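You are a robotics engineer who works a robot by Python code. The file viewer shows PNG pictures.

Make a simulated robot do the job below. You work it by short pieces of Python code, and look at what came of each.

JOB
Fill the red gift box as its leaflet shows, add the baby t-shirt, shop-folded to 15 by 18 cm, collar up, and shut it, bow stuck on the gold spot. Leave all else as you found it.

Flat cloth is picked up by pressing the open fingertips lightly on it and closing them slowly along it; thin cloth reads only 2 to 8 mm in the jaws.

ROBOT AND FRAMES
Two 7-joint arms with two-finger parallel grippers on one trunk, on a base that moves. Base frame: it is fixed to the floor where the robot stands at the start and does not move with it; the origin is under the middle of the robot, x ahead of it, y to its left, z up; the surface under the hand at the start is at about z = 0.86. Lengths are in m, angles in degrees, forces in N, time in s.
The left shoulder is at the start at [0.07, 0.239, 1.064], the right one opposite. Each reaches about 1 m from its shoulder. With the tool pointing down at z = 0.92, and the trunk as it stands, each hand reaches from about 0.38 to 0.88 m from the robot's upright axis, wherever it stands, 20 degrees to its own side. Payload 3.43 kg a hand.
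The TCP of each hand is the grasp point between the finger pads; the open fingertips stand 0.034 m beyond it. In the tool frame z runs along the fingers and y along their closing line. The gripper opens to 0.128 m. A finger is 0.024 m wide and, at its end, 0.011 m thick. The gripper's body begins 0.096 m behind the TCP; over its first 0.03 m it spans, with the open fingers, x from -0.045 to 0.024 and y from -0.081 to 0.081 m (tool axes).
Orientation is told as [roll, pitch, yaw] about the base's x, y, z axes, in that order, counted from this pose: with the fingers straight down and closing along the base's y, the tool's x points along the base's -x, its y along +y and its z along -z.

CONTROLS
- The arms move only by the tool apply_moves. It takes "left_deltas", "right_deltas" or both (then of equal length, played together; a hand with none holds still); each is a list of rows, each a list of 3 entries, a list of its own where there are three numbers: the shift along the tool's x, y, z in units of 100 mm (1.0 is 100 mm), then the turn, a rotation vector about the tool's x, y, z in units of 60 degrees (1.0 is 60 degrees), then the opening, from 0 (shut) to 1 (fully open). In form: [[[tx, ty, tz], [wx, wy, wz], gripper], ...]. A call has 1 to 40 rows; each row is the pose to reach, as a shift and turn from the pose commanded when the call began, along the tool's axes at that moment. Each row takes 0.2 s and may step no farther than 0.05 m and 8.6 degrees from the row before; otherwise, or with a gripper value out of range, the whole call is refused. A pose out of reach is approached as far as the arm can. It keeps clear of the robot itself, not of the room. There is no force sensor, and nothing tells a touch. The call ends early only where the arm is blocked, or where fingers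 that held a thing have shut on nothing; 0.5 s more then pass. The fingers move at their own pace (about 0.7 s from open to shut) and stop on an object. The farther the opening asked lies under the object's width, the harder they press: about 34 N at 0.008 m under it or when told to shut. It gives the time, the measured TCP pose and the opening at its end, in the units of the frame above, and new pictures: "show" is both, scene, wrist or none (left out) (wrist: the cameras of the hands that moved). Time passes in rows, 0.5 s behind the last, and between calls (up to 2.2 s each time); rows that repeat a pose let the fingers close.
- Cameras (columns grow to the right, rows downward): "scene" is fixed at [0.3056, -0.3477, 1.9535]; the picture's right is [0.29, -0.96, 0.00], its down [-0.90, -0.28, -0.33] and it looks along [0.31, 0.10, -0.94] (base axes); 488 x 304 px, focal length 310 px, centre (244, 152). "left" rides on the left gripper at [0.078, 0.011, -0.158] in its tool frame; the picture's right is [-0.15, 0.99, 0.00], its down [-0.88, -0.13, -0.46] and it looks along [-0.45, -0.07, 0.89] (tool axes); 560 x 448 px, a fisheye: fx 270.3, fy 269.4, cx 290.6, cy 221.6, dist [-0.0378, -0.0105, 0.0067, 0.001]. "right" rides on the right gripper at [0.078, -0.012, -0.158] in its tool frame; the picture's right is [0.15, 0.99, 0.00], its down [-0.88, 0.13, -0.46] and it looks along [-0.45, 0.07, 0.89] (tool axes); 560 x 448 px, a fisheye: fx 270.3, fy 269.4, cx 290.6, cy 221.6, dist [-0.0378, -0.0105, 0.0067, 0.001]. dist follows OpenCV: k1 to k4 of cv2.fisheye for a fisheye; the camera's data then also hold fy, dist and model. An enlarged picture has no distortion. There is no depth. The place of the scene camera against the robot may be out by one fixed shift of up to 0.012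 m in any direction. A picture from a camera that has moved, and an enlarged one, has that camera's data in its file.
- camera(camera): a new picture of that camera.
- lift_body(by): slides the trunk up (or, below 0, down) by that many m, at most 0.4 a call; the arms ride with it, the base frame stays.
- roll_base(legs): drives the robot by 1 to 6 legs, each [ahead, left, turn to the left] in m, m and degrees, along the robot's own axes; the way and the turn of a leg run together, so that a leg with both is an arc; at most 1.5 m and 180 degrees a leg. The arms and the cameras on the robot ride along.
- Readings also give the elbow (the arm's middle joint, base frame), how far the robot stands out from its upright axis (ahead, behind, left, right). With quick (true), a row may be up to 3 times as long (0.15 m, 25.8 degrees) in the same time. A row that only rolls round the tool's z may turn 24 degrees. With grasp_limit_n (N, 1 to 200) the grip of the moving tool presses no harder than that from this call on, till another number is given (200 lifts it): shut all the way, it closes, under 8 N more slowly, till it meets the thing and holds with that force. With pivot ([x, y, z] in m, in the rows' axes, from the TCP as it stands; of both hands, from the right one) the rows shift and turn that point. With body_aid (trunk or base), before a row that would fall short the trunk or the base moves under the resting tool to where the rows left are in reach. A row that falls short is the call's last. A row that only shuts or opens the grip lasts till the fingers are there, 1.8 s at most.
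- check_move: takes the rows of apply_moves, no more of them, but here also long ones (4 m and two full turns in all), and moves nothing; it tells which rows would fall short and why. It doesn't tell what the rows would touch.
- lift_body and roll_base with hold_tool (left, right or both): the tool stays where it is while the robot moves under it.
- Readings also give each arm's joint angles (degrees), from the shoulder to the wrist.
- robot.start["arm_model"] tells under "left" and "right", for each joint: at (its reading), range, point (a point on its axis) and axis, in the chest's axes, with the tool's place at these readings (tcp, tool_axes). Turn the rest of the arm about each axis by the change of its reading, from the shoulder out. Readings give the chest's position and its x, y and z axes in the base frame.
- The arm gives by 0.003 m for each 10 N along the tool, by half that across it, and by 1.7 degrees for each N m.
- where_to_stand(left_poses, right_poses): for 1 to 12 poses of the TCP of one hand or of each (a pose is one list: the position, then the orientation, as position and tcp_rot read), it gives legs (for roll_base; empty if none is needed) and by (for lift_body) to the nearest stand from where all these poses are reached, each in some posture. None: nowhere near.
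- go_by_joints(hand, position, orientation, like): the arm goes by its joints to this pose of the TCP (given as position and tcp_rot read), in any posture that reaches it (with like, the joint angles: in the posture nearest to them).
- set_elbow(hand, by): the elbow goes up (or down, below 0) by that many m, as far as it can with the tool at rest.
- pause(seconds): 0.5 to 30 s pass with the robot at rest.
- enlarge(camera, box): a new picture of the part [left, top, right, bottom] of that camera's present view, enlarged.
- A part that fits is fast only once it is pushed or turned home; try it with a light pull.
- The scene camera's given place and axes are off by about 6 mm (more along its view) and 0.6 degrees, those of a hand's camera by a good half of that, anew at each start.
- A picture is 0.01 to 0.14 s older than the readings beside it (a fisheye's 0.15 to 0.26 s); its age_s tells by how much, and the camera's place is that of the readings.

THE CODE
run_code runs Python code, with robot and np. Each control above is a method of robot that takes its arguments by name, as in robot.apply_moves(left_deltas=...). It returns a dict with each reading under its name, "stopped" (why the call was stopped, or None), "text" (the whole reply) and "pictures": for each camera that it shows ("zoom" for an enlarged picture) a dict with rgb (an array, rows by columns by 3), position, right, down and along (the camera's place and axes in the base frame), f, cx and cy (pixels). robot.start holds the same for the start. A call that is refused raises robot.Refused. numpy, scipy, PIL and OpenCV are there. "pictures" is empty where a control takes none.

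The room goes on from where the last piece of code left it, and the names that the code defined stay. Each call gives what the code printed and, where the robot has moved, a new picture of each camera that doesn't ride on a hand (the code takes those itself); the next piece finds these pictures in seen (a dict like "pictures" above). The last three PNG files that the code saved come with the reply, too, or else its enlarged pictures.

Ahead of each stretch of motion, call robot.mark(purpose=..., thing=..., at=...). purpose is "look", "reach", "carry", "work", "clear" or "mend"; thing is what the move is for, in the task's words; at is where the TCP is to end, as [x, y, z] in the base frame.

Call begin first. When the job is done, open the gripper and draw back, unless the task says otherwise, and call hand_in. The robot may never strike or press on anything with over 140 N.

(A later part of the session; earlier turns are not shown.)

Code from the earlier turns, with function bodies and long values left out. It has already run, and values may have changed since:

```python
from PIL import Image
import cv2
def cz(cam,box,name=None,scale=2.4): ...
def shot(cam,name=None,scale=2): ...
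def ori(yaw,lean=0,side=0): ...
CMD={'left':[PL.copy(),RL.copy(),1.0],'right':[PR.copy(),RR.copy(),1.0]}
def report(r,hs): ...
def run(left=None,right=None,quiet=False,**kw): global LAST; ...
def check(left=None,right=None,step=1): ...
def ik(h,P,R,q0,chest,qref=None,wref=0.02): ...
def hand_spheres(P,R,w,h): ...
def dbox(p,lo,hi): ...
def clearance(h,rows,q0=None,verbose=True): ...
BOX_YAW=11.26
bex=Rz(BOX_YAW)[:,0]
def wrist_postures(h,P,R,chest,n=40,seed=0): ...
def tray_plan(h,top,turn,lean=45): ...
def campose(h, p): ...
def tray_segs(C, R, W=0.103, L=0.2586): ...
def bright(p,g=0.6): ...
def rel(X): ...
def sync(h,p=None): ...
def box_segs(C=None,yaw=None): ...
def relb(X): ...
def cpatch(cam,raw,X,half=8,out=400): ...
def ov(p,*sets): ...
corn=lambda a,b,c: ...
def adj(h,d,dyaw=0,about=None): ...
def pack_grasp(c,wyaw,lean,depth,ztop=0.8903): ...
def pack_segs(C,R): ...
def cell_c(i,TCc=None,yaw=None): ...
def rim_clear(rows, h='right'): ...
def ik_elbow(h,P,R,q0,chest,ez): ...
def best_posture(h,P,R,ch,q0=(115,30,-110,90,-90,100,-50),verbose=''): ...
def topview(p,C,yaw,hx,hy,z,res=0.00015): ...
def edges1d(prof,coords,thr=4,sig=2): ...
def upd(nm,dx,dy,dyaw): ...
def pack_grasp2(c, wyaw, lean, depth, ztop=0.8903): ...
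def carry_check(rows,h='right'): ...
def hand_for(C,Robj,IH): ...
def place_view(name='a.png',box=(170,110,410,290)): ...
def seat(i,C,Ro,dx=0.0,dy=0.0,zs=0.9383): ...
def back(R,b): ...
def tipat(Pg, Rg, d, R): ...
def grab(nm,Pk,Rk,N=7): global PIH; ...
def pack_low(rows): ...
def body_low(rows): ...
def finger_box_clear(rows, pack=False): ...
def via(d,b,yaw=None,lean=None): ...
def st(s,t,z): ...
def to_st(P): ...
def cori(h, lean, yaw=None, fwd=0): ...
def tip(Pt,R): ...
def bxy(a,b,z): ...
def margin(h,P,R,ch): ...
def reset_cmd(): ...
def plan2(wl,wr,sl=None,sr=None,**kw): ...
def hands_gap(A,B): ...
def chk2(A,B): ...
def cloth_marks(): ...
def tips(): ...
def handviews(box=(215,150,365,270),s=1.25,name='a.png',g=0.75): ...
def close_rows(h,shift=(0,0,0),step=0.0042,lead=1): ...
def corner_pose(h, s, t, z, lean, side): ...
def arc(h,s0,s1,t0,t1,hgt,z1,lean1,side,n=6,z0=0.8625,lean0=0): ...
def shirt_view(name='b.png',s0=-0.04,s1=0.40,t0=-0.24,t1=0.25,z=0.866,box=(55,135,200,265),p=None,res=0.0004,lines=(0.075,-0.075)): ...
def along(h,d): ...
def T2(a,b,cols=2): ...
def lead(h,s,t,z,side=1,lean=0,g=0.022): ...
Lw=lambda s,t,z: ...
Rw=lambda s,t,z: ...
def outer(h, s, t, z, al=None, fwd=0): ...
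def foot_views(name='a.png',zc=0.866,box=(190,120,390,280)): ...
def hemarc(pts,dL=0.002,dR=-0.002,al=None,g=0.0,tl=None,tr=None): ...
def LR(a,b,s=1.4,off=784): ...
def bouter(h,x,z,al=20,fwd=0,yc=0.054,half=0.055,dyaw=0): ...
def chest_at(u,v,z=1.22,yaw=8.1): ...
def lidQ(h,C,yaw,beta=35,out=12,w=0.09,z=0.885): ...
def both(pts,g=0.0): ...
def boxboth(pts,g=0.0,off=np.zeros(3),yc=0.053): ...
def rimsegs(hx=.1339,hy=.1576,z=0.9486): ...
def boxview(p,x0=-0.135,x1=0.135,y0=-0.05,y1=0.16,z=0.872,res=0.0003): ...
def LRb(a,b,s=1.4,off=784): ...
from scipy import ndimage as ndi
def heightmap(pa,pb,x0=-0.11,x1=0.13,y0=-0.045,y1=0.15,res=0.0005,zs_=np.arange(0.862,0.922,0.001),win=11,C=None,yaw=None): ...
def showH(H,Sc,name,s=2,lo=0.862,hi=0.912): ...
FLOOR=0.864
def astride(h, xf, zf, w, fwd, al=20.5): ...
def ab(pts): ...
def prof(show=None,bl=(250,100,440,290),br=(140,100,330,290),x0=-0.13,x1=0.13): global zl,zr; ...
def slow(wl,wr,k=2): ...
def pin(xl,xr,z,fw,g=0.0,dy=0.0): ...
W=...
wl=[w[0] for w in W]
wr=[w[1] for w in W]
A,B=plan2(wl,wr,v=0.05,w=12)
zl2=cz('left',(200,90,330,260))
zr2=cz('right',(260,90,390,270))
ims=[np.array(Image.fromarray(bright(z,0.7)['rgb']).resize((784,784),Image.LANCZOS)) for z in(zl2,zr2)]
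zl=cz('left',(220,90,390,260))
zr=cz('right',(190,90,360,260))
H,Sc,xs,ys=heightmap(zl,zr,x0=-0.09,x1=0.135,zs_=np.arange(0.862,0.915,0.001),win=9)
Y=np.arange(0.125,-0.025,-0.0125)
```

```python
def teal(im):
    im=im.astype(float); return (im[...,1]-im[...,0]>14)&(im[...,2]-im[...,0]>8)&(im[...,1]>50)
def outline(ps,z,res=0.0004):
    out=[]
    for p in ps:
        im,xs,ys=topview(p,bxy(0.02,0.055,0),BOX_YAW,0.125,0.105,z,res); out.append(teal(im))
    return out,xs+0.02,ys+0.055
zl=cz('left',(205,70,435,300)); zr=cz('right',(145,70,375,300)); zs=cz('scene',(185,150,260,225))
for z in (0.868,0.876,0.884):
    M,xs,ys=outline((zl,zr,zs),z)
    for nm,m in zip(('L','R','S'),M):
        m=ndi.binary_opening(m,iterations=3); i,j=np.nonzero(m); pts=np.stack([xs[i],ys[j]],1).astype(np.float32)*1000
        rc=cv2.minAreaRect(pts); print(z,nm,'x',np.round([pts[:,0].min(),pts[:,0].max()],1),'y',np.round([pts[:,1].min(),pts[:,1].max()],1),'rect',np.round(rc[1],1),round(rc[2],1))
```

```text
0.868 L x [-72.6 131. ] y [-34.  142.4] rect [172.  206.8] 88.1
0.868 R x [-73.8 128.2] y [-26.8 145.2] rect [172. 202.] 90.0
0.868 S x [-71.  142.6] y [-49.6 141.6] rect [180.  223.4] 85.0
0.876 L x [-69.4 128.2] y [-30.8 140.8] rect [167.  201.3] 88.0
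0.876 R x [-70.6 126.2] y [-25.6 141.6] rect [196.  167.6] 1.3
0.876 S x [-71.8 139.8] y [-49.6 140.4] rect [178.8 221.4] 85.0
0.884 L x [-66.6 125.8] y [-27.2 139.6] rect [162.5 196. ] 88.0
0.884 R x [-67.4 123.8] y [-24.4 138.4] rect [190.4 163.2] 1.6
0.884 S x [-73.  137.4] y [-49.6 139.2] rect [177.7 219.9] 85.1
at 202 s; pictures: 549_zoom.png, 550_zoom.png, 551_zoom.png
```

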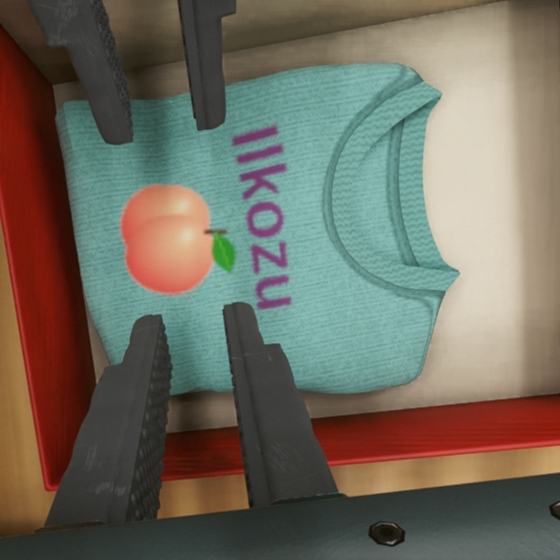

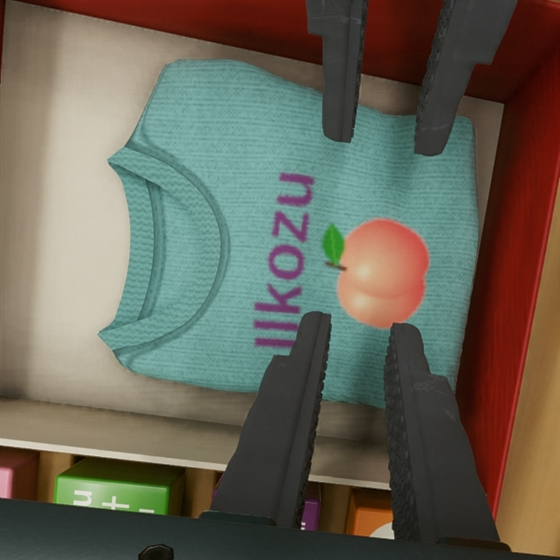

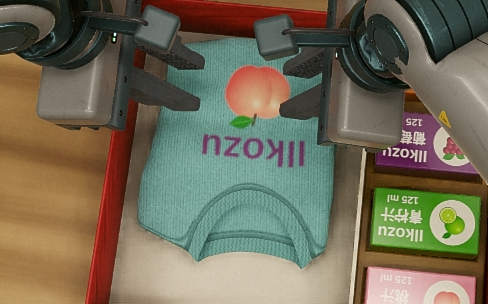

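```python
def toe(h,x,y,z,al,fwd,g=0.0):
    # pose with the far finger's leading, outer tip corner at box (x,y), z above the floor
    sg=1 if h=='left' else -1
    R=cori(h,sg*al,yaw=BOX_YAW,fwd=fwd); k=np.sign(R[:,1]@bex)
    return bxy(x,y,FLOOR+z)-R@np.array([-.012,k*(g/2+0.0105),.034]),R,g
ALL,ALR,FL,FR=15,17,8,1
def toes(pts):
    wl=[(*toe('left',-0.041+dx,0.120-dl,z,ALL,FL,g),sp) for dx,dl,dr,z,g,sp in pts]
    wr=[(*toe('right',-0.046+dx,-0.012+dr,z,ALR,FR,g),sp) for dx,dl,dr,z,g,sp in pts]
    return wl,wr
wl,wr=toes([(0.03,0.006,0.004,0.06,0.008,0.11),(0.0,0,0,0.028,0.004,0.09),(0,0,0,0.0035,0.004,0.04),(0.02,0.006,0.002,0.0035,0.004,0.035),(0.04,0.009,0.002,0.004,0.004,0.035)])
A,B=plan2(wl,wr,w=16); print(finger_box_clear(A)); print(finger_box_clear(B)); print(chk2(A,B))
print([hands_gap([a],[b]) for a,b in zip(A,B)])
im=boxview(zs,z=0.874,res=0.0003); im2=boxview(zr,z=0.874,res=0.0003)
for I in(im,im2):
    for x,y0,y1 in((-0.041,0.120,0.097),(-0.046,-0.012,0.011)):
        cv2.rectangle(I,(int((0.16-y0)/0.0003),int((0.135-x)/0.0003)),(int((0.16-y1)/0.0003),int((0.135-x+0.025)/0.0003)),(255,255,0),1)
Image.fromarray(np.concatenate([im,im2],1)).save('a.png')
```

```text
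[0.042, 0.041, 0.039, 0.036, 0.032, 0.025, 0.019, 0.017, 0.014, 0.012, 0.012, 0.014, 0.017, 0.018, 0.02, 0.02, 0.021]
[0.043, 0.041, 0.038, 0.034, 0.03, 0.024, 0.019, 0.016, 0.013, 0.011, 0.011, 0.011, 0.012, 0.013, 0.013, 0.013, 0.013]
rows 17 gap 0.014 box 0.012 0.011
every row is in reach
True
[0.024, 0.017, 0.014, 0.014, 0.017, 0.022, 0.025, 0.025, 0.025, 0.025, 0.025, 0.022, 0.019, 0.018, 0.017, 0.016, 0.016]
at 202 s; pictures: scene, a.png
```

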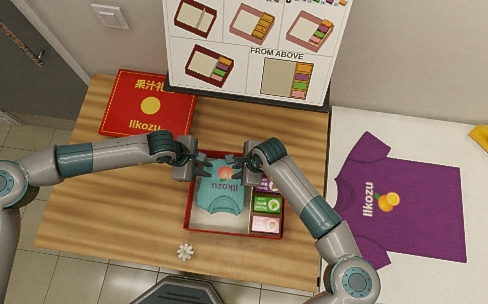

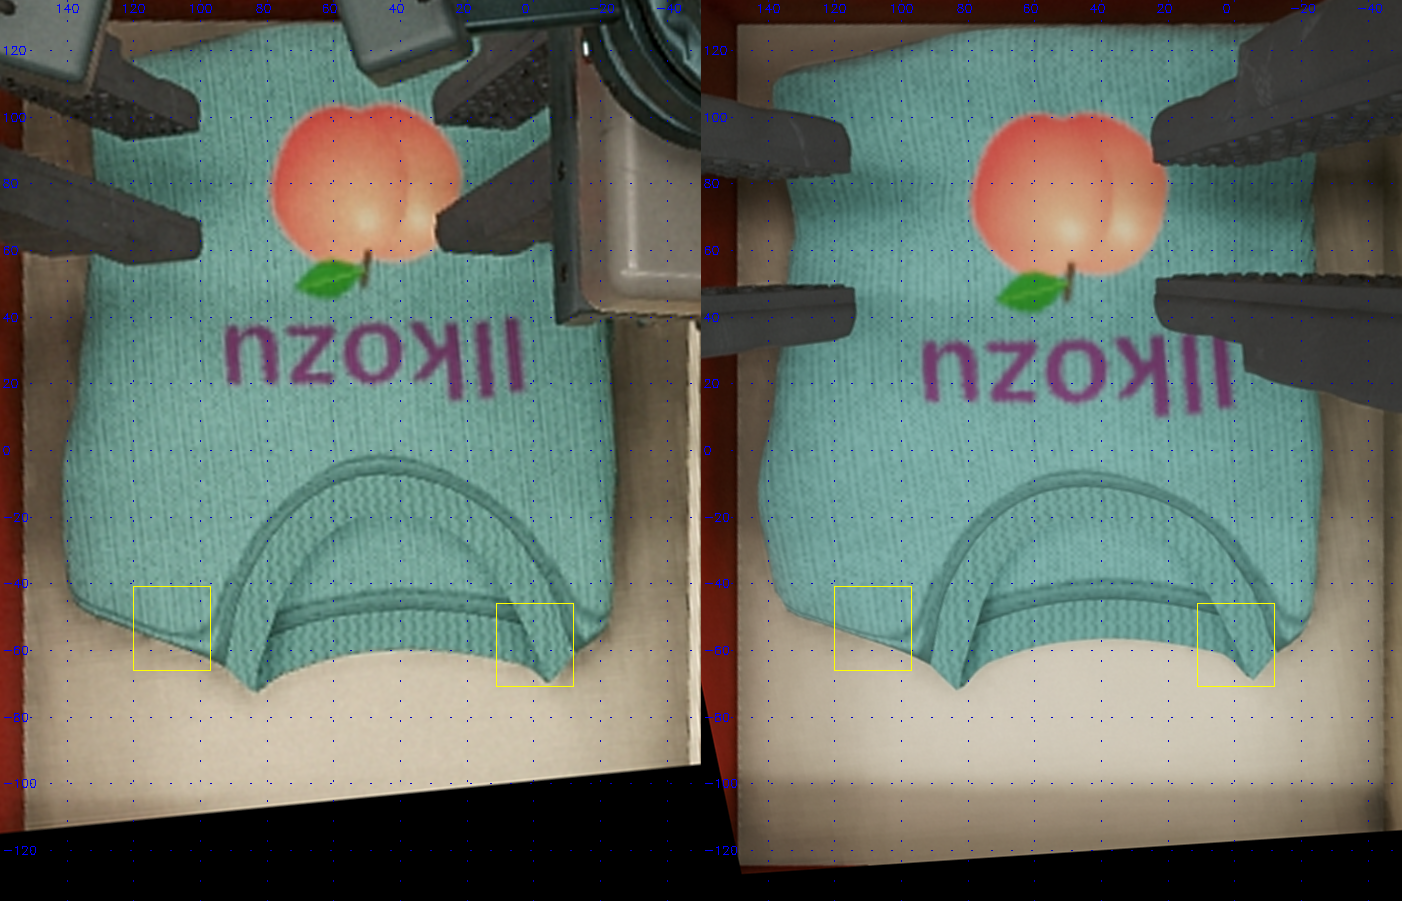

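```python
def toes(pts):
    wl=[(*toe('left',-0.038+dx,0.121-dl,z,ALL,FL,g),sp) for dx,dl,dr,z,g,sp in pts]
    wr=[(*toe('right',-0.043+dx,-0.013+dr,z,ALR,FR,g),sp) for dx,dl,dr,z,g,sp in pts]
    return wl,wr
wl,wr=toes([(0.03,0.002,0.001,0.06,0.008,0.11),(0.0,0,0,0.026,0.003,0.09),(0,0,0,0.0018,0.0,0.04)])
A,B=plan2(wl,wr,w=16)
if chk2(A,B):
    robot.mark(purpose='mend',thing='shorten the fold of the baby t-shirt to 18 cm',at=[float(x) for x in wl[-1][0]])
    r=run(left=A,right=B)
    def toepos():
        for h in('left','right'):
            P,R=campose(h,shot(h)); k=np.sign(R[:,1]@bex); print(h,relb(P+R@np.array([-.012,k*0.0105,.034])))
    toepos()
    handviews(box=(150,80,430,320))
    zs=cz('scene',(170,140,300,250),'b.png',2.4)
```

```text
rows 11 gap 0.022 box 0.011 0.009
every row is in reach
left P [ 0.4316 -0.1585  0.9037] rpy [8.2, 14.9, 103.4] grip 0.0 | err mm [0.1 1.3 0.8] deg [-0.03 -0.09  0.02] 
   q [94.7, 7.7, -111.2, 86.5, -71.7, 56.7, -14.5] elbow [0.3, 0.192, 1.245]
right P [ 0.4472 -0.2877  0.9029] rpy [-0.8, 16.9, -79.0] grip 0.0 | err mm [-0.3  1.2  0.9] deg [-0.05 -0.25 -0.03] 
   q [87.3, 50.6, -100.4, 105.7, -83.5, 65.8, -40.9] elbow [0.285, -0.635, 1.202]
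t 204.6 stopped None chest [-0.1504, -0.1432, 1.2209]
left [-37.9 121.6 866.7]
right [-43.  -12.9 866.4]
at 205 s; pictures: scene, a.png, b.png
```

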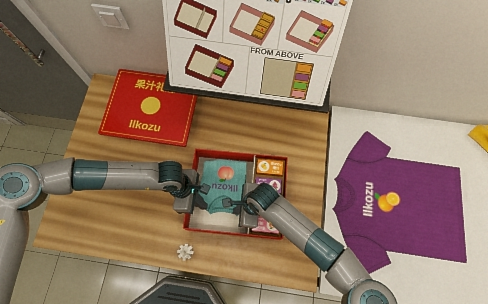

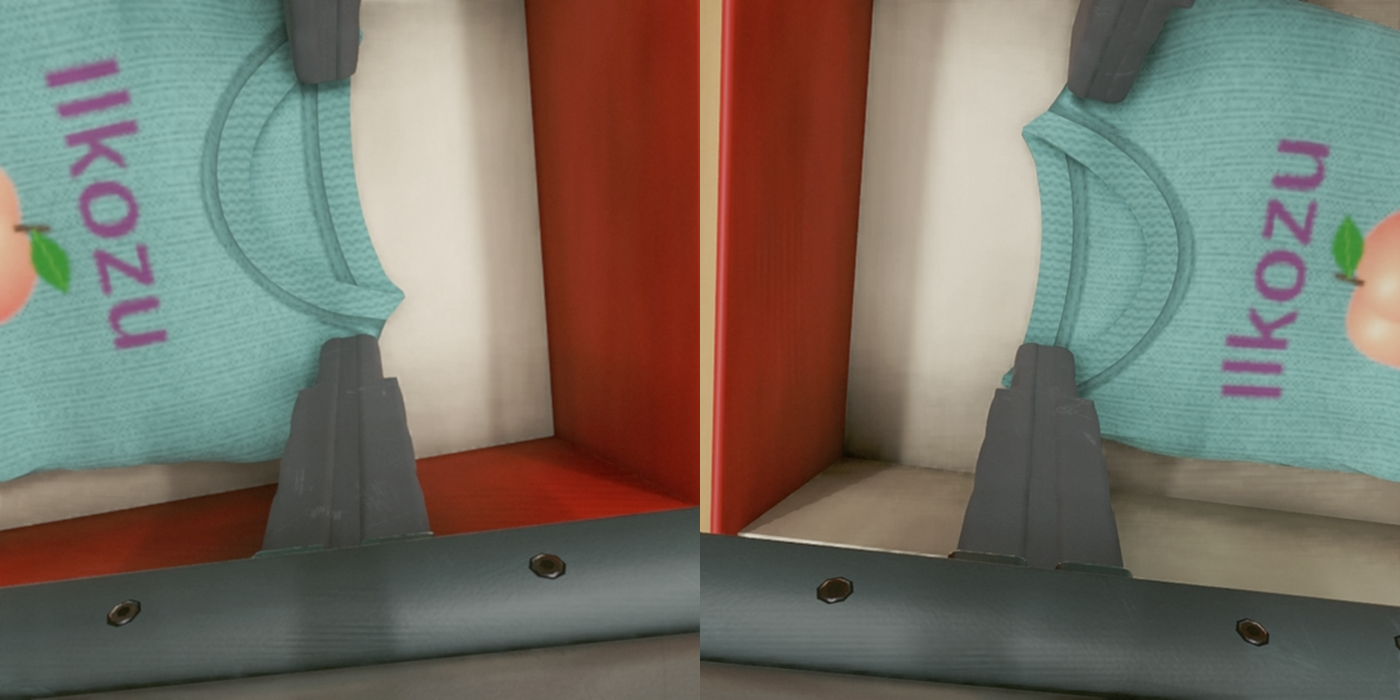

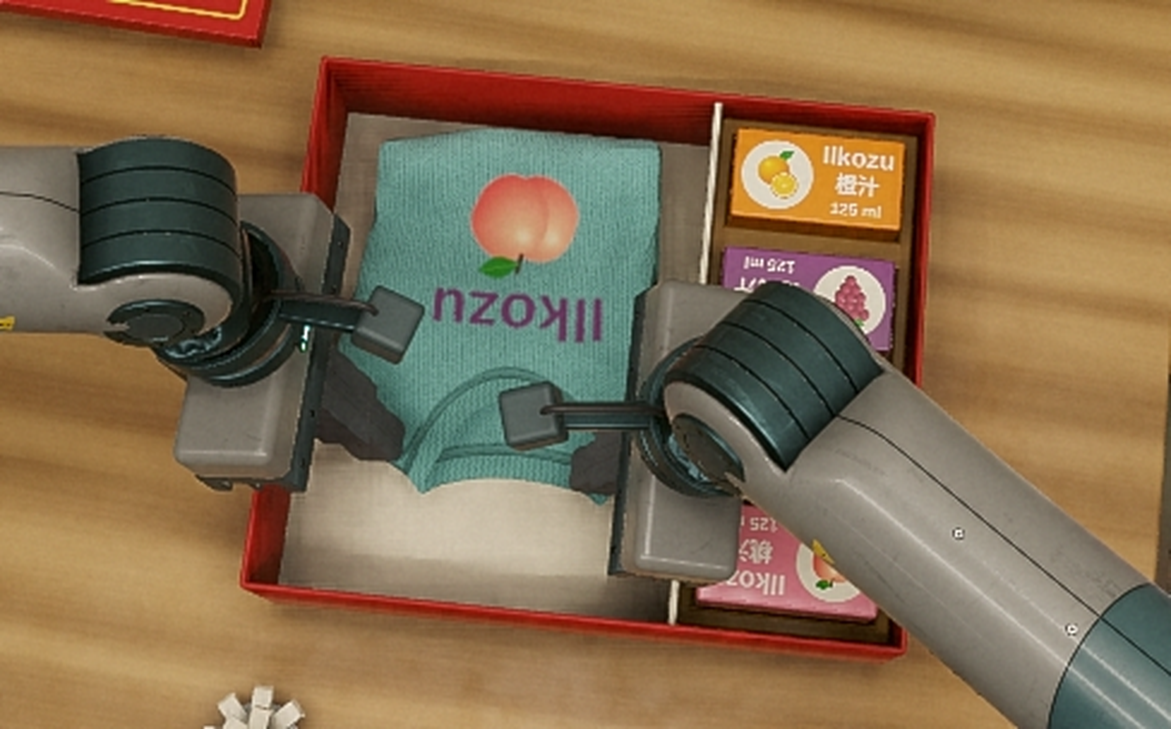

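```python
wl,wr=toes([(0.012,0.003,0.001,0.0015,0.0,0.025),(0.024,0.006,0.002,0.0015,0.0,0.025)])
A,B=plan2(wl,wr)
if chk2(A,B):
    robot.mark(purpose='mend',thing='shorten the fold of the baby t-shirt to 18 cm',at=[float(x) for x in wl[-1][0]])
    r=run(left=A,right=B)
    toepos()
    ims=[np.array(Image.fromarray(bright(cz(h,b),0.8)['rgb']).resize((760,760),Image.LANCZOS)) for h,b in(('left',(90,70,340,320)),('right',(240,60,490,310)))]
    Image.fromarray(np.concatenate(ims,1)).save('a.png')
    zs=cz('scene',(180,145,280,235),'b.png',2.4)
```

```text
rows 6 gap 0.02 box 0.011 0.009
every row is in reach
left P [ 0.4556 -0.1603  0.9037] rpy [8.4, 14.9, 103.5] grip 0.0 | err mm [-0.6  0.7  1.1] deg [-0.08  0.1   0.07] 
   q [93.5, 6.3, -110.0, 80.5, -70.0, 59.0, -18.9] elbow [0.302, 0.181, 1.236]
right P [ 0.4703 -0.281   0.9029] rpy [-0.9, 16.8, -79.0] grip 0.0 | err mm [-0.3  1.2  1.2] deg [-0.17 -0.17  0.  ] 
   q [87.0, 48.2, -99.5, 100.8, -82.1, 66.7, -43.5] elbow [0.296, -0.6199, 1.2]
t 206.2 stopped None chest [-0.1504, -0.1431, 1.2208]
left [-14.7 115.1 866.9]
right [-19.2 -10.6 866.6]
at 206 s; pictures: scene, a.png, b.png
```

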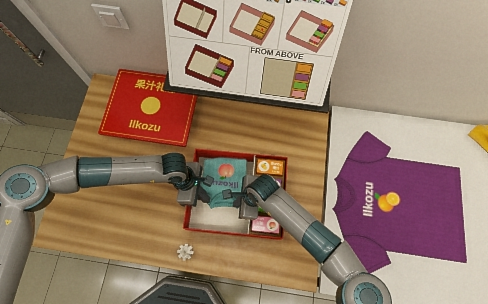

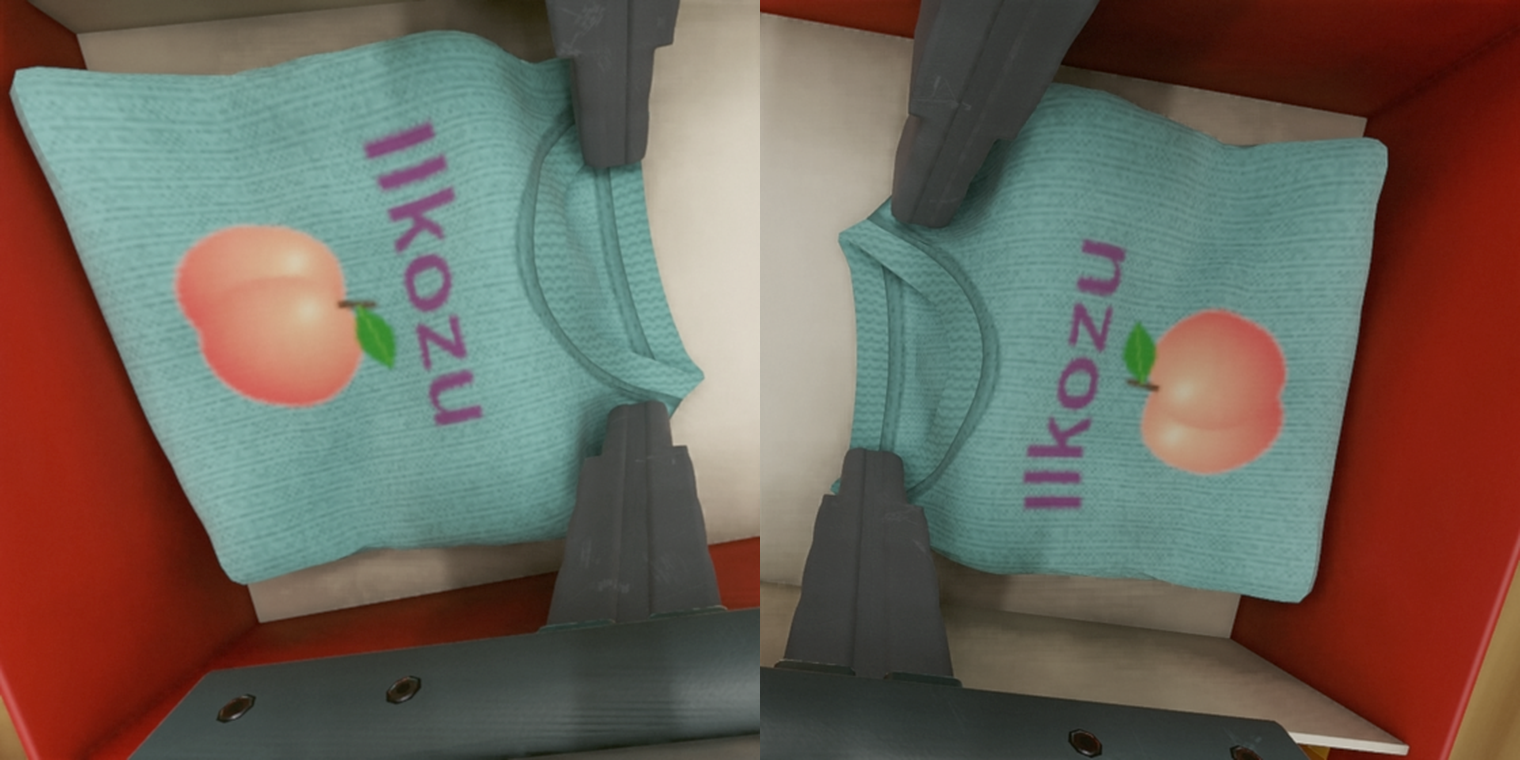

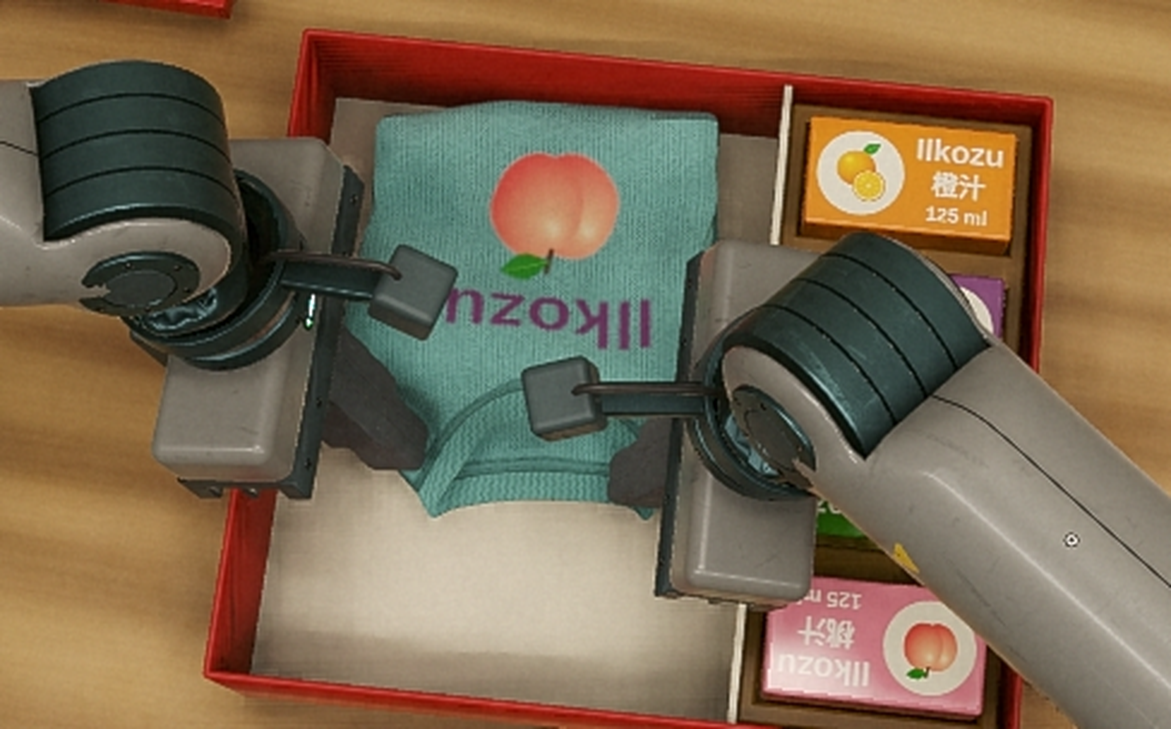

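```python
def meas(bl,br,x0=-0.09,x1=0.135,tab=True):
    global zl,zr,zs
    zl=cz('left',bl); zr=cz('right',br); zs=cz('scene',(185,150,265,230))
    Image.fromarray(np.concatenate([boxview(z,z=0.884,res=0.0004) for z in(zl,zr,zs)],1)).save('c.png')
    if tab:
        H,Sc,xs,ys=heightmap(zl,zr,x0=x0,x1=x1,zs_=np.arange(0.862,0.915,0.001),win=11)
        Y=np.arange(0.125,-0.025,-0.0125)
        print('      ',' '.join('%4d'%(y*1000) for y in Y))
        for x in np.arange(0.125,x0+0.005,-0.01):
            i=np.abs(xs-x).argmin(); print('%5d '%(x*1000),' '.join(('%4.0f'%((H[i,np.abs(ys-y).argmin()]-0.864)*1000) if Sc[i,np.abs(ys-y).argmin()]>0.4 else '   .') for y in Y))
meas((130,80,340,290),(240,70,450,280))
```

```text
125  112  100   87   75   62   50   37   25   12    0  -12
  125     .    .    .    .   20    .    .    .    .    .    .    .
  115     .    .    .    .    .    .    .    .    .    .    .    .
  105     .    .    .    5    .   18    .    .    .    .    .    .
   95    -2    0    .    .   21   22    .   22    .    .    2    .
   85    23   22   21   14   21    .   14   22   21   21   21    2
   75    19   19   19    2   22    .   23   22   20   22    .    .
   65    -2    6    4   20   21   17   24   16   21   22   15    4
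   55    -1   -2   16   22   22    7   23   24   21   22    .    .
   45     1    0   27   25   25   19   21    .   21   21   24    .
   35     2   29   29   29   30   26   28   26   22   24   25    .
   25     .    2    .    5   32   25    5    4   27   26   26    .
   15    -1   32   33   33   33   33   33   32    2    2    2    .
    5    12   30   31   30    .   22   23   16    1    .    .    .
   -4     .   -2   50    .   17   19   10   12   -2   37   17    .
  -14     .    .    6   10   12    .    .    2    3    4   14    .
  -24     .    .   20    5    .   -2   -2   -2   -2    1    .    .
  -34     .    .    8    4    .   46   51    1    2    3   13    .
  -44     .    .    8    4   -2   -2   -2   -2   -2   -2   13    .
  -54     .   -2   -2   -2   -2   -2    .    .   41    0    .    .
  -64     .    .    .    .    .    .    1   13   33   49    .    .
  -74     .    .    .    .    .    .   -2   13   33   49    .    .
at 206 s; pictures: c.png
```

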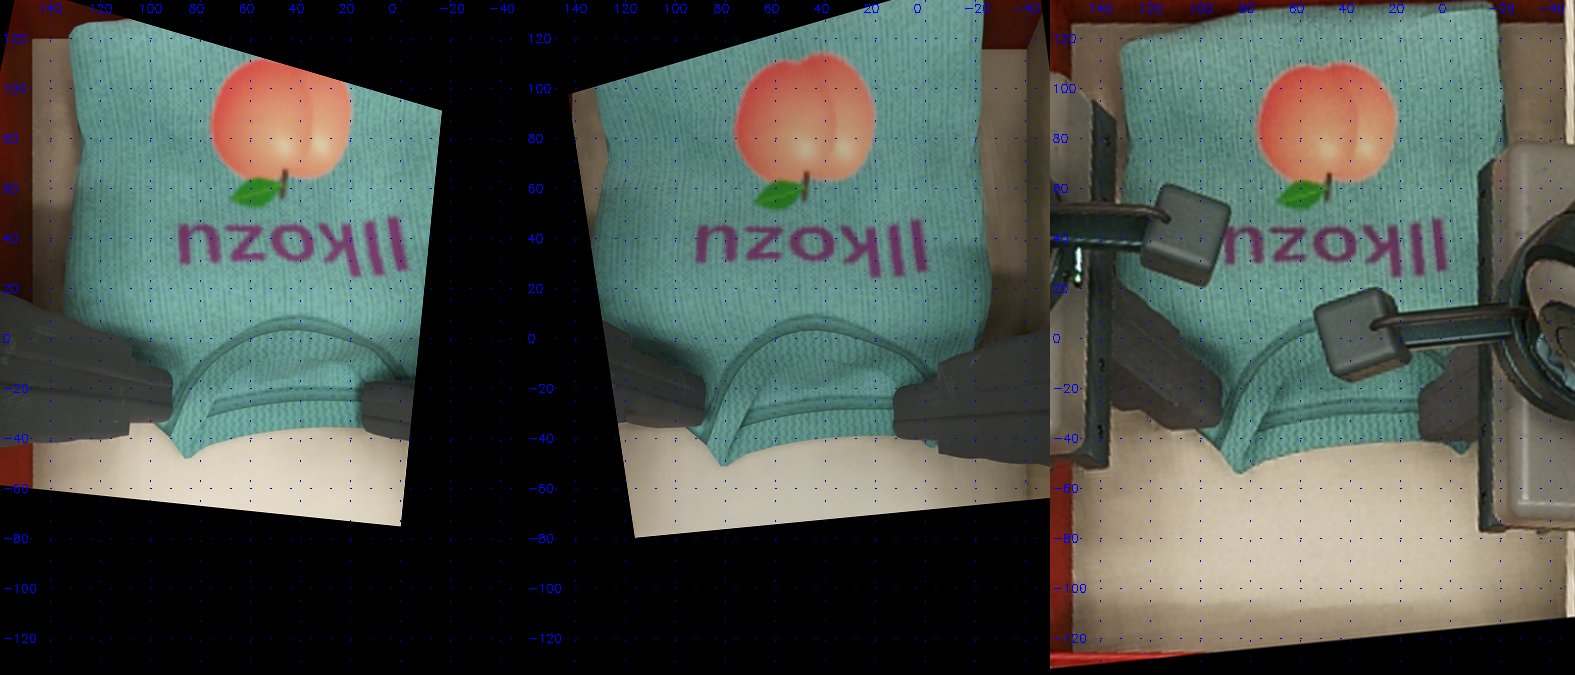

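```python
wl,wr=toes([(0.031,0.007,0.003,0.0035,0.0,0.03),(0.041,0.008,0.004,0.010,0.0,0.03),(0.058,0.009,0.005,0.0135,0.0,0.04),(0.085,0.009,0.006,0.0135,0.0,0.04)])
A,B=plan2(wl,wr)
if chk2(A,B):
    robot.mark(purpose='mend',thing='smooth the baby t-shirt toward its crease',at=[float(x) for x in wl[-1][0]])
    r=run(left=A,right=B)
    toepos()
    ims=[np.array(Image.fromarray(bright(cz(h,b),0.8)['rgb']).resize((760,760),Image.LANCZOS)) for h,b in(('left',(150,70,400,320)),('right',(180,60,430,310)))]
    Image.fromarray(np.concatenate(ims,1)).save('a.png')
    meas((170,80,400,310),(180,70,410,300))
```

```text
rows 10 gap 0.014 box 0.017 0.012
every row is in reach
left P [ 0.5163 -0.1515  0.914 ] rpy [8.4, 14.9, 103.5] grip 0.0 | err mm [-0.3  0.6 -0.6] deg [-0.08  0.1   0.07] 
   q [91.7, 3.0, -106.9, 65.2, -66.4, 65.8, -29.9] elbow [0.306, 0.156, 1.223]
right P [ 0.5293 -0.2652  0.914 ] rpy [-0.9, 16.9, -79.0] grip 0.0 | err mm [-0.4  1.2  0.3] deg [-0.07 -0.16  0.  ] 
   q [88.2, 42.0, -98.8, 88.0, -77.6, 69.2, -50.4] elbow [0.321, -0.581, 1.203]
t 208.7 stopped None chest [-0.1495, -0.1431, 1.2189]
left [ 46.4 111.9 877.2]
right [ 41.9  -6.5 877.8]
        125  112  100   87   75   62   50   37   25   12    0  -12
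  125     .    .    9    8    .   33   42    0    0    .    .    .
  115     .    6   32   31   27   24   22   13   23    .    .    .
  105    16   16   28   27   23   20   30   17   26   17   15    .
   95     .   27   33   22   22   20   20   19   16   16   17    .
   85    14   14   43   40   40   41   32    .   22   21   19    .
   75    14   14   47   48   47   44   38   41   40   42    .    .
   65     .   38   49   49   50   50   49   48   49   47    .    .
   55     .    .   46   48   47   47   45   46   47   47    .    .
   45     .    .   51    .   35   40   41   39   35   29    .    .
   35     .    .    .    6    .   36   40    .    5    .    .    .
   25     .    .   20    4    8   14   14    6    2   21    .    .
   15     .    .    0    1   -1    2    2   -1   -2   -2    0    .
    5     .   -2   -2   -1   -2   -1   -2   -2   -2   -2   -2    .
   -4     .   -2   23    3    .   -2    .   -1   -2    2    .    .
  -14     .    .    .    .    .    .    .    .    0    .   17    .
  -24     .   -2    .    .    .    .    .    .    .    .    .    .
  -34     .    .    .    .    .    .    .    .    .    2    .    .
  -44     .   24    .    .    .    .    .   44   46    .    .    .
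  -54     .    .    .    .   25   25   28   33   42    .    .    .
  -64     .    .    6    7   11   18   26   34   42   45    .    .
  -74     .    .   -2    3   11   18   27   32   33   33    .    .
at 211 s; pictures: scene, a.png, c.png
```

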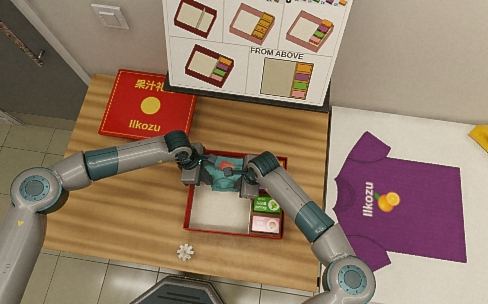

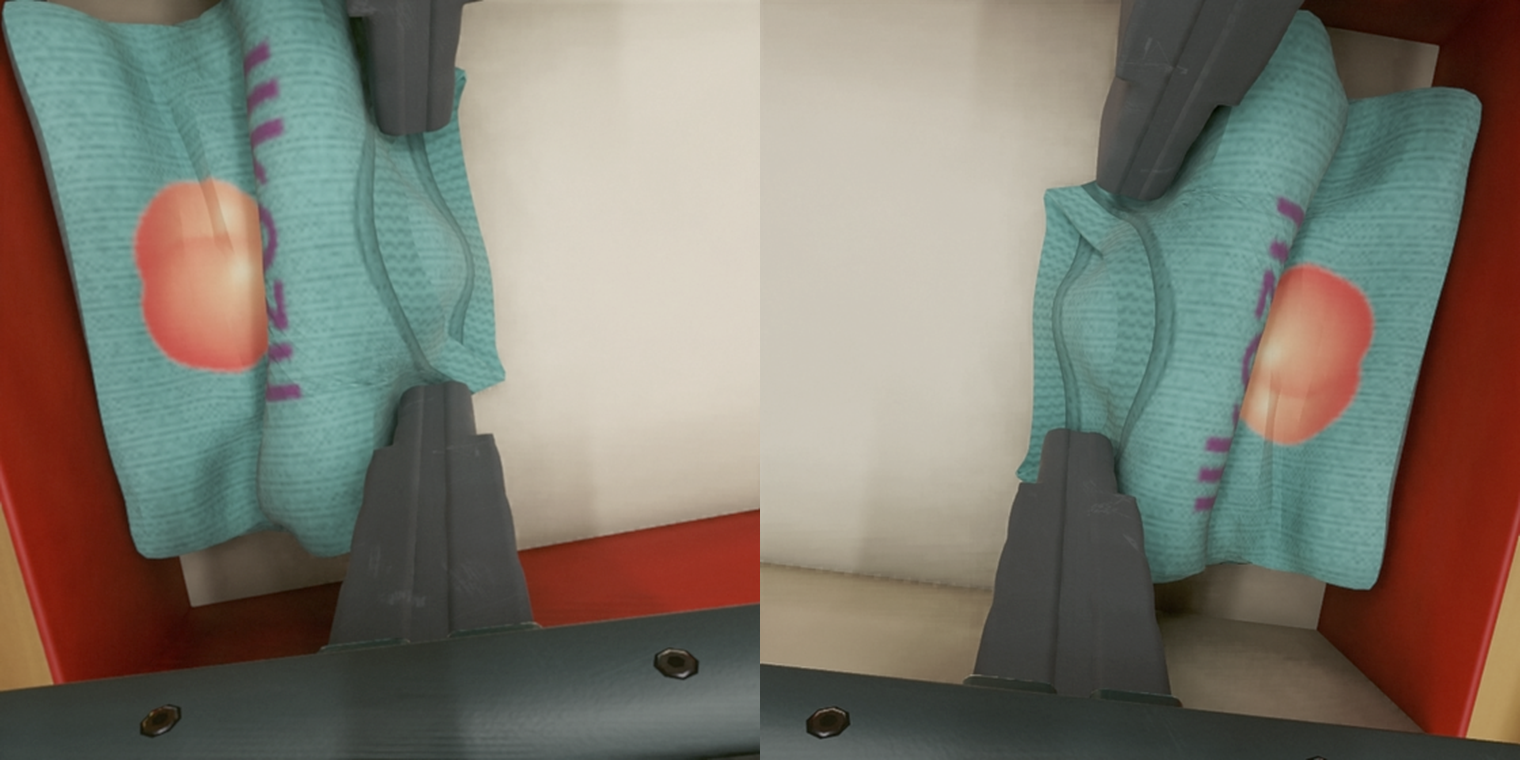

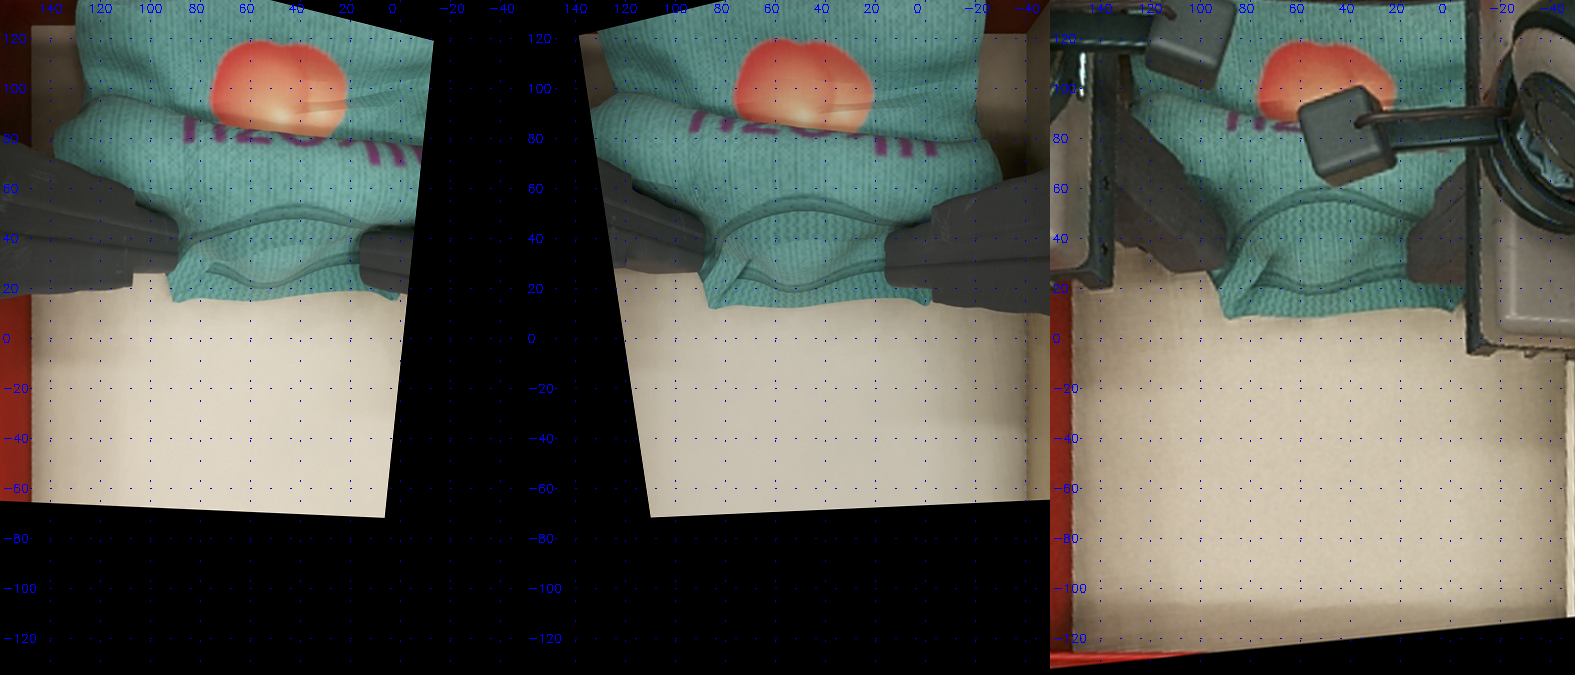

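```python
wl,wr=toes([(0.083,0.009,0.006,0.004,0.0,0.025)])
A,B=plan2(wl,wr)
robot.mark(purpose='mend',thing='draw the baby t-shirt flat again',at=[float(x) for x in wl[-1][0]])
r=run(left=A,right=B)
toepos()
ims=[np.array(Image.fromarray(bright(cz(h,b),0.8)['rgb']).resize((760,760),Image.LANCZOS)) for h,b in(('left',(210,90,370,250)),('right',(210,90,370,250)))]
Image.fromarray(np.concatenate(ims,1)).save('a.png')
```

```text
left P [ 0.5151 -0.1512  0.9047] rpy [8.3, 14.9, 103.5] grip 0.0 | err mm [ 0.5  1.3 -0.4] deg [-0.05  0.01  0.1 ] 
   q [91.0, 3.0, -107.2, 65.2, -66.9, 65.0, -29.9] elbow [0.306, 0.157, 1.217]
right P [ 0.5276 -0.2654  0.9054] rpy [-0.8, 16.9, -79.0] grip 0.0 | err mm [-0.1  1.4  1.2] deg [-0.05 -0.25 -0.03] 
   q [87.4, 42.0, -99.0, 88.2, -78.1, 68.4, -50.4] elbow [0.32, -0.582, 1.199]
t 212.1 stopped None chest [-0.1498, -0.1431, 1.2189]
left [ 45.3 112.4 867.8]
right [ 40.   -6.5 869. ]
at 213 s; pictures: scene, a.png
```

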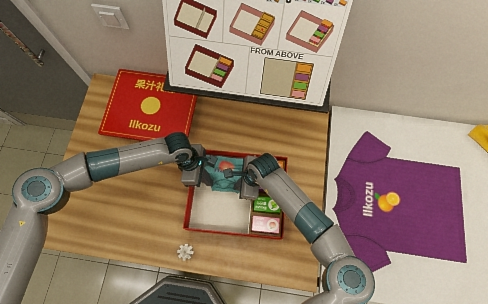

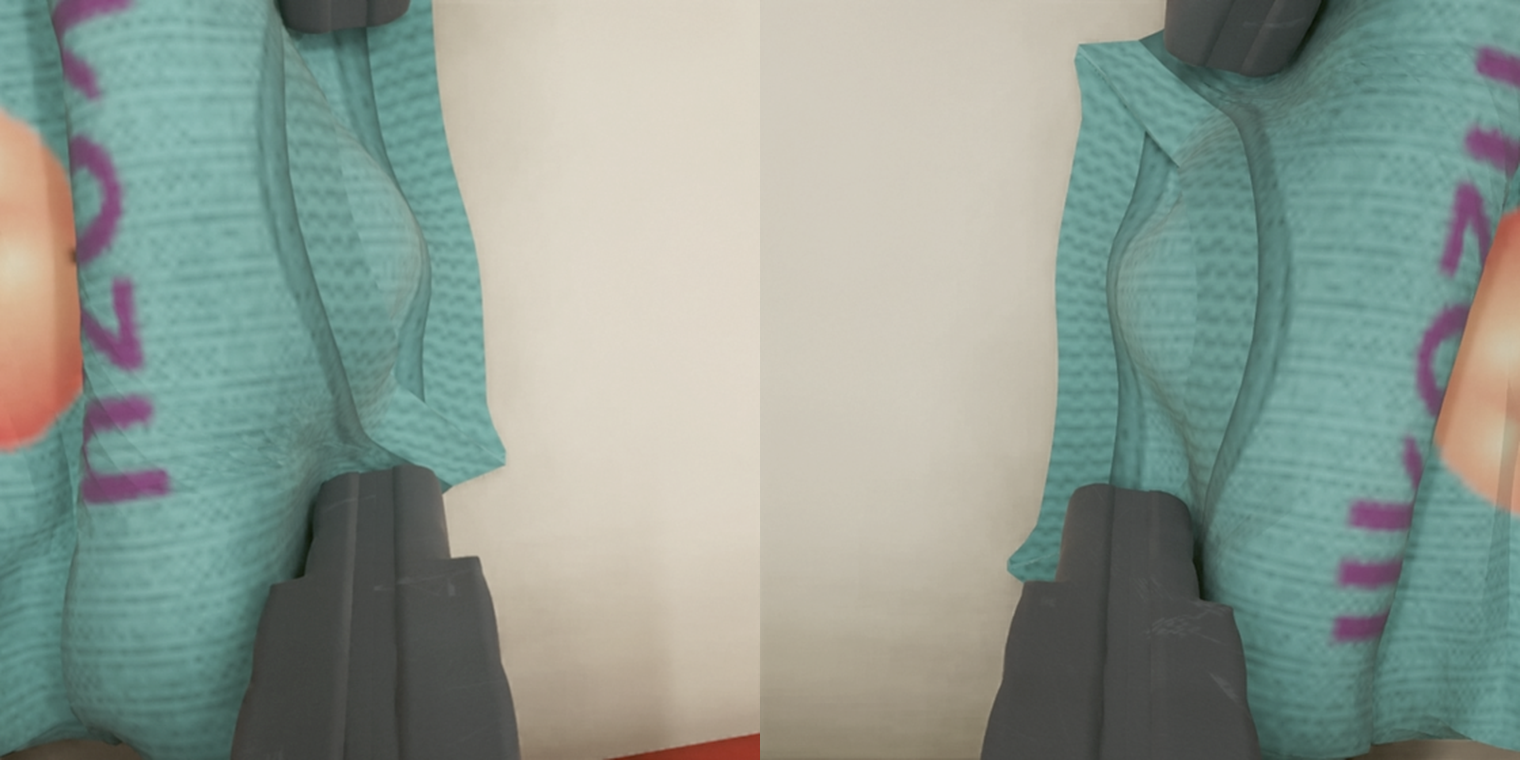

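```python
def toes2(pts):
    wl=[(*toe('left',-0.038+dx,0.121-dl,zl_,ALL,FL,0.0),sp) for dx,dl,dr,zl_,zr_,sp in pts]
    wr=[(*toe('right',-0.043+dx,-0.013+dr,zr_,ALR,FR,0.0),sp) for dx,dl,dr,zl_,zr_,sp in pts]
    return wl,wr
wl,wr=toes2([(0.082,0.009,0.006,0.001,0.0025,0.02),(0.05,0.009,0.005,0.001,0.002,0.04),(0.012,0.008,0.004,0.001,0.002,0.04)])
A,B=plan2(wl,wr)
if chk2(A,B):
    robot.mark(purpose='mend',thing='draw the baby t-shirt flat again',at=[float(x) for x in wl[-1][0]])
    r=run(left=A,right=B)
    toepos()
    ims=[np.array(Image.fromarray(bright(cz(h,b),0.8)['rgb']).resize((760,760),Image.LANCZOS)) for h,b in(('left',(90,70,340,320)),('right',(240,60,490,310)))]
    Image.fromarray(np.concatenate(ims,1)).save('a.png')
    meas((110,80,340,310),(240,70,470,300))
```

```text
rows 11 gap 0.014 box 0.018 0.013
every row is in reach
left P [ 0.4452 -0.1643  0.9029] rpy [8.1, 14.9, 103.4] grip 0.0 | err mm [0.4 1.  0.8] deg [-0.01 -0.18  0.05] 
   q [94.3, 6.4, -110.7, 83.0, -70.6, 57.7, -16.6] elbow [0.302, 0.182, 1.24]
right P [ 0.4585 -0.2816  0.903 ] rpy [-0.8, 16.9, -78.9] grip 0.0 | err mm [0.  1.  0.8] deg [-0.05 -0.25  0.07] 
   q [87.3, 49.2, -99.9, 103.5, -82.9, 66.3, -41.7] elbow [0.291, -0.626, 1.2]
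t 215.9 stopped None chest [-0.15, -0.1432, 1.2197]
left [-25.6 113.2 866. ]
right [-30.8  -8.9 866.6]
        125  112  100   87   75   62   50   37   25   12    0  -12
  125     .   -2   -1   -2   11    .    .    .    .    .    .    .
  115     .    .    .    .   33   21   11   16    .    .    .    .
  105    31    .   33   31   29   23   22   24    .    .    .    6
   95    27    1   16    .   24   25   23   26   31    .    4    5
   85    25   24   23    .   24   17   13   24   24   24   25    .
   75     4   23   23    3   24   24   23   24   24   26    .    8
   65     8   25   24   24   23   17   21   21   23   25   27    8
   55     .   28   27   41   25   14   20   21   22   24    .    .
   45     .   -2   29   29   27   22   23    .   23   24   26    .
   35     .   28   29   30   30   28   29   27   25   27   27    .
   25    25   27   28   29   30   22   36   27   26   26   26    .
   15    46   24   25   27   28   29   25    3   25   23   13    .
    5    45   20   20   23   25   19   15    5   20    .    .    .
   -4    16   15    .    .   18   20    6    1   35   21   12   13
  -14    13   45    8   11   14   21    .    6   32   18    8    .
  -24     .    .    4    6   10    .    3    2    2    5    7    .
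  -34     .    .   18    3    5    0    4   -2   -2    0    7    .
  -44     .   50    4    1    2    5    6    0    1    1    .    .
  -54     .   32    3    3   -2   -2    1   -2   -2   -2    .    .
  -64     .   -2   -2    2   -2    .   -1    .    .   -2   -1    .
  -74     .    .    .    .    .    .    5   12   30   48    .    .
at 216 s; pictures: scene, a.png, c.png
```

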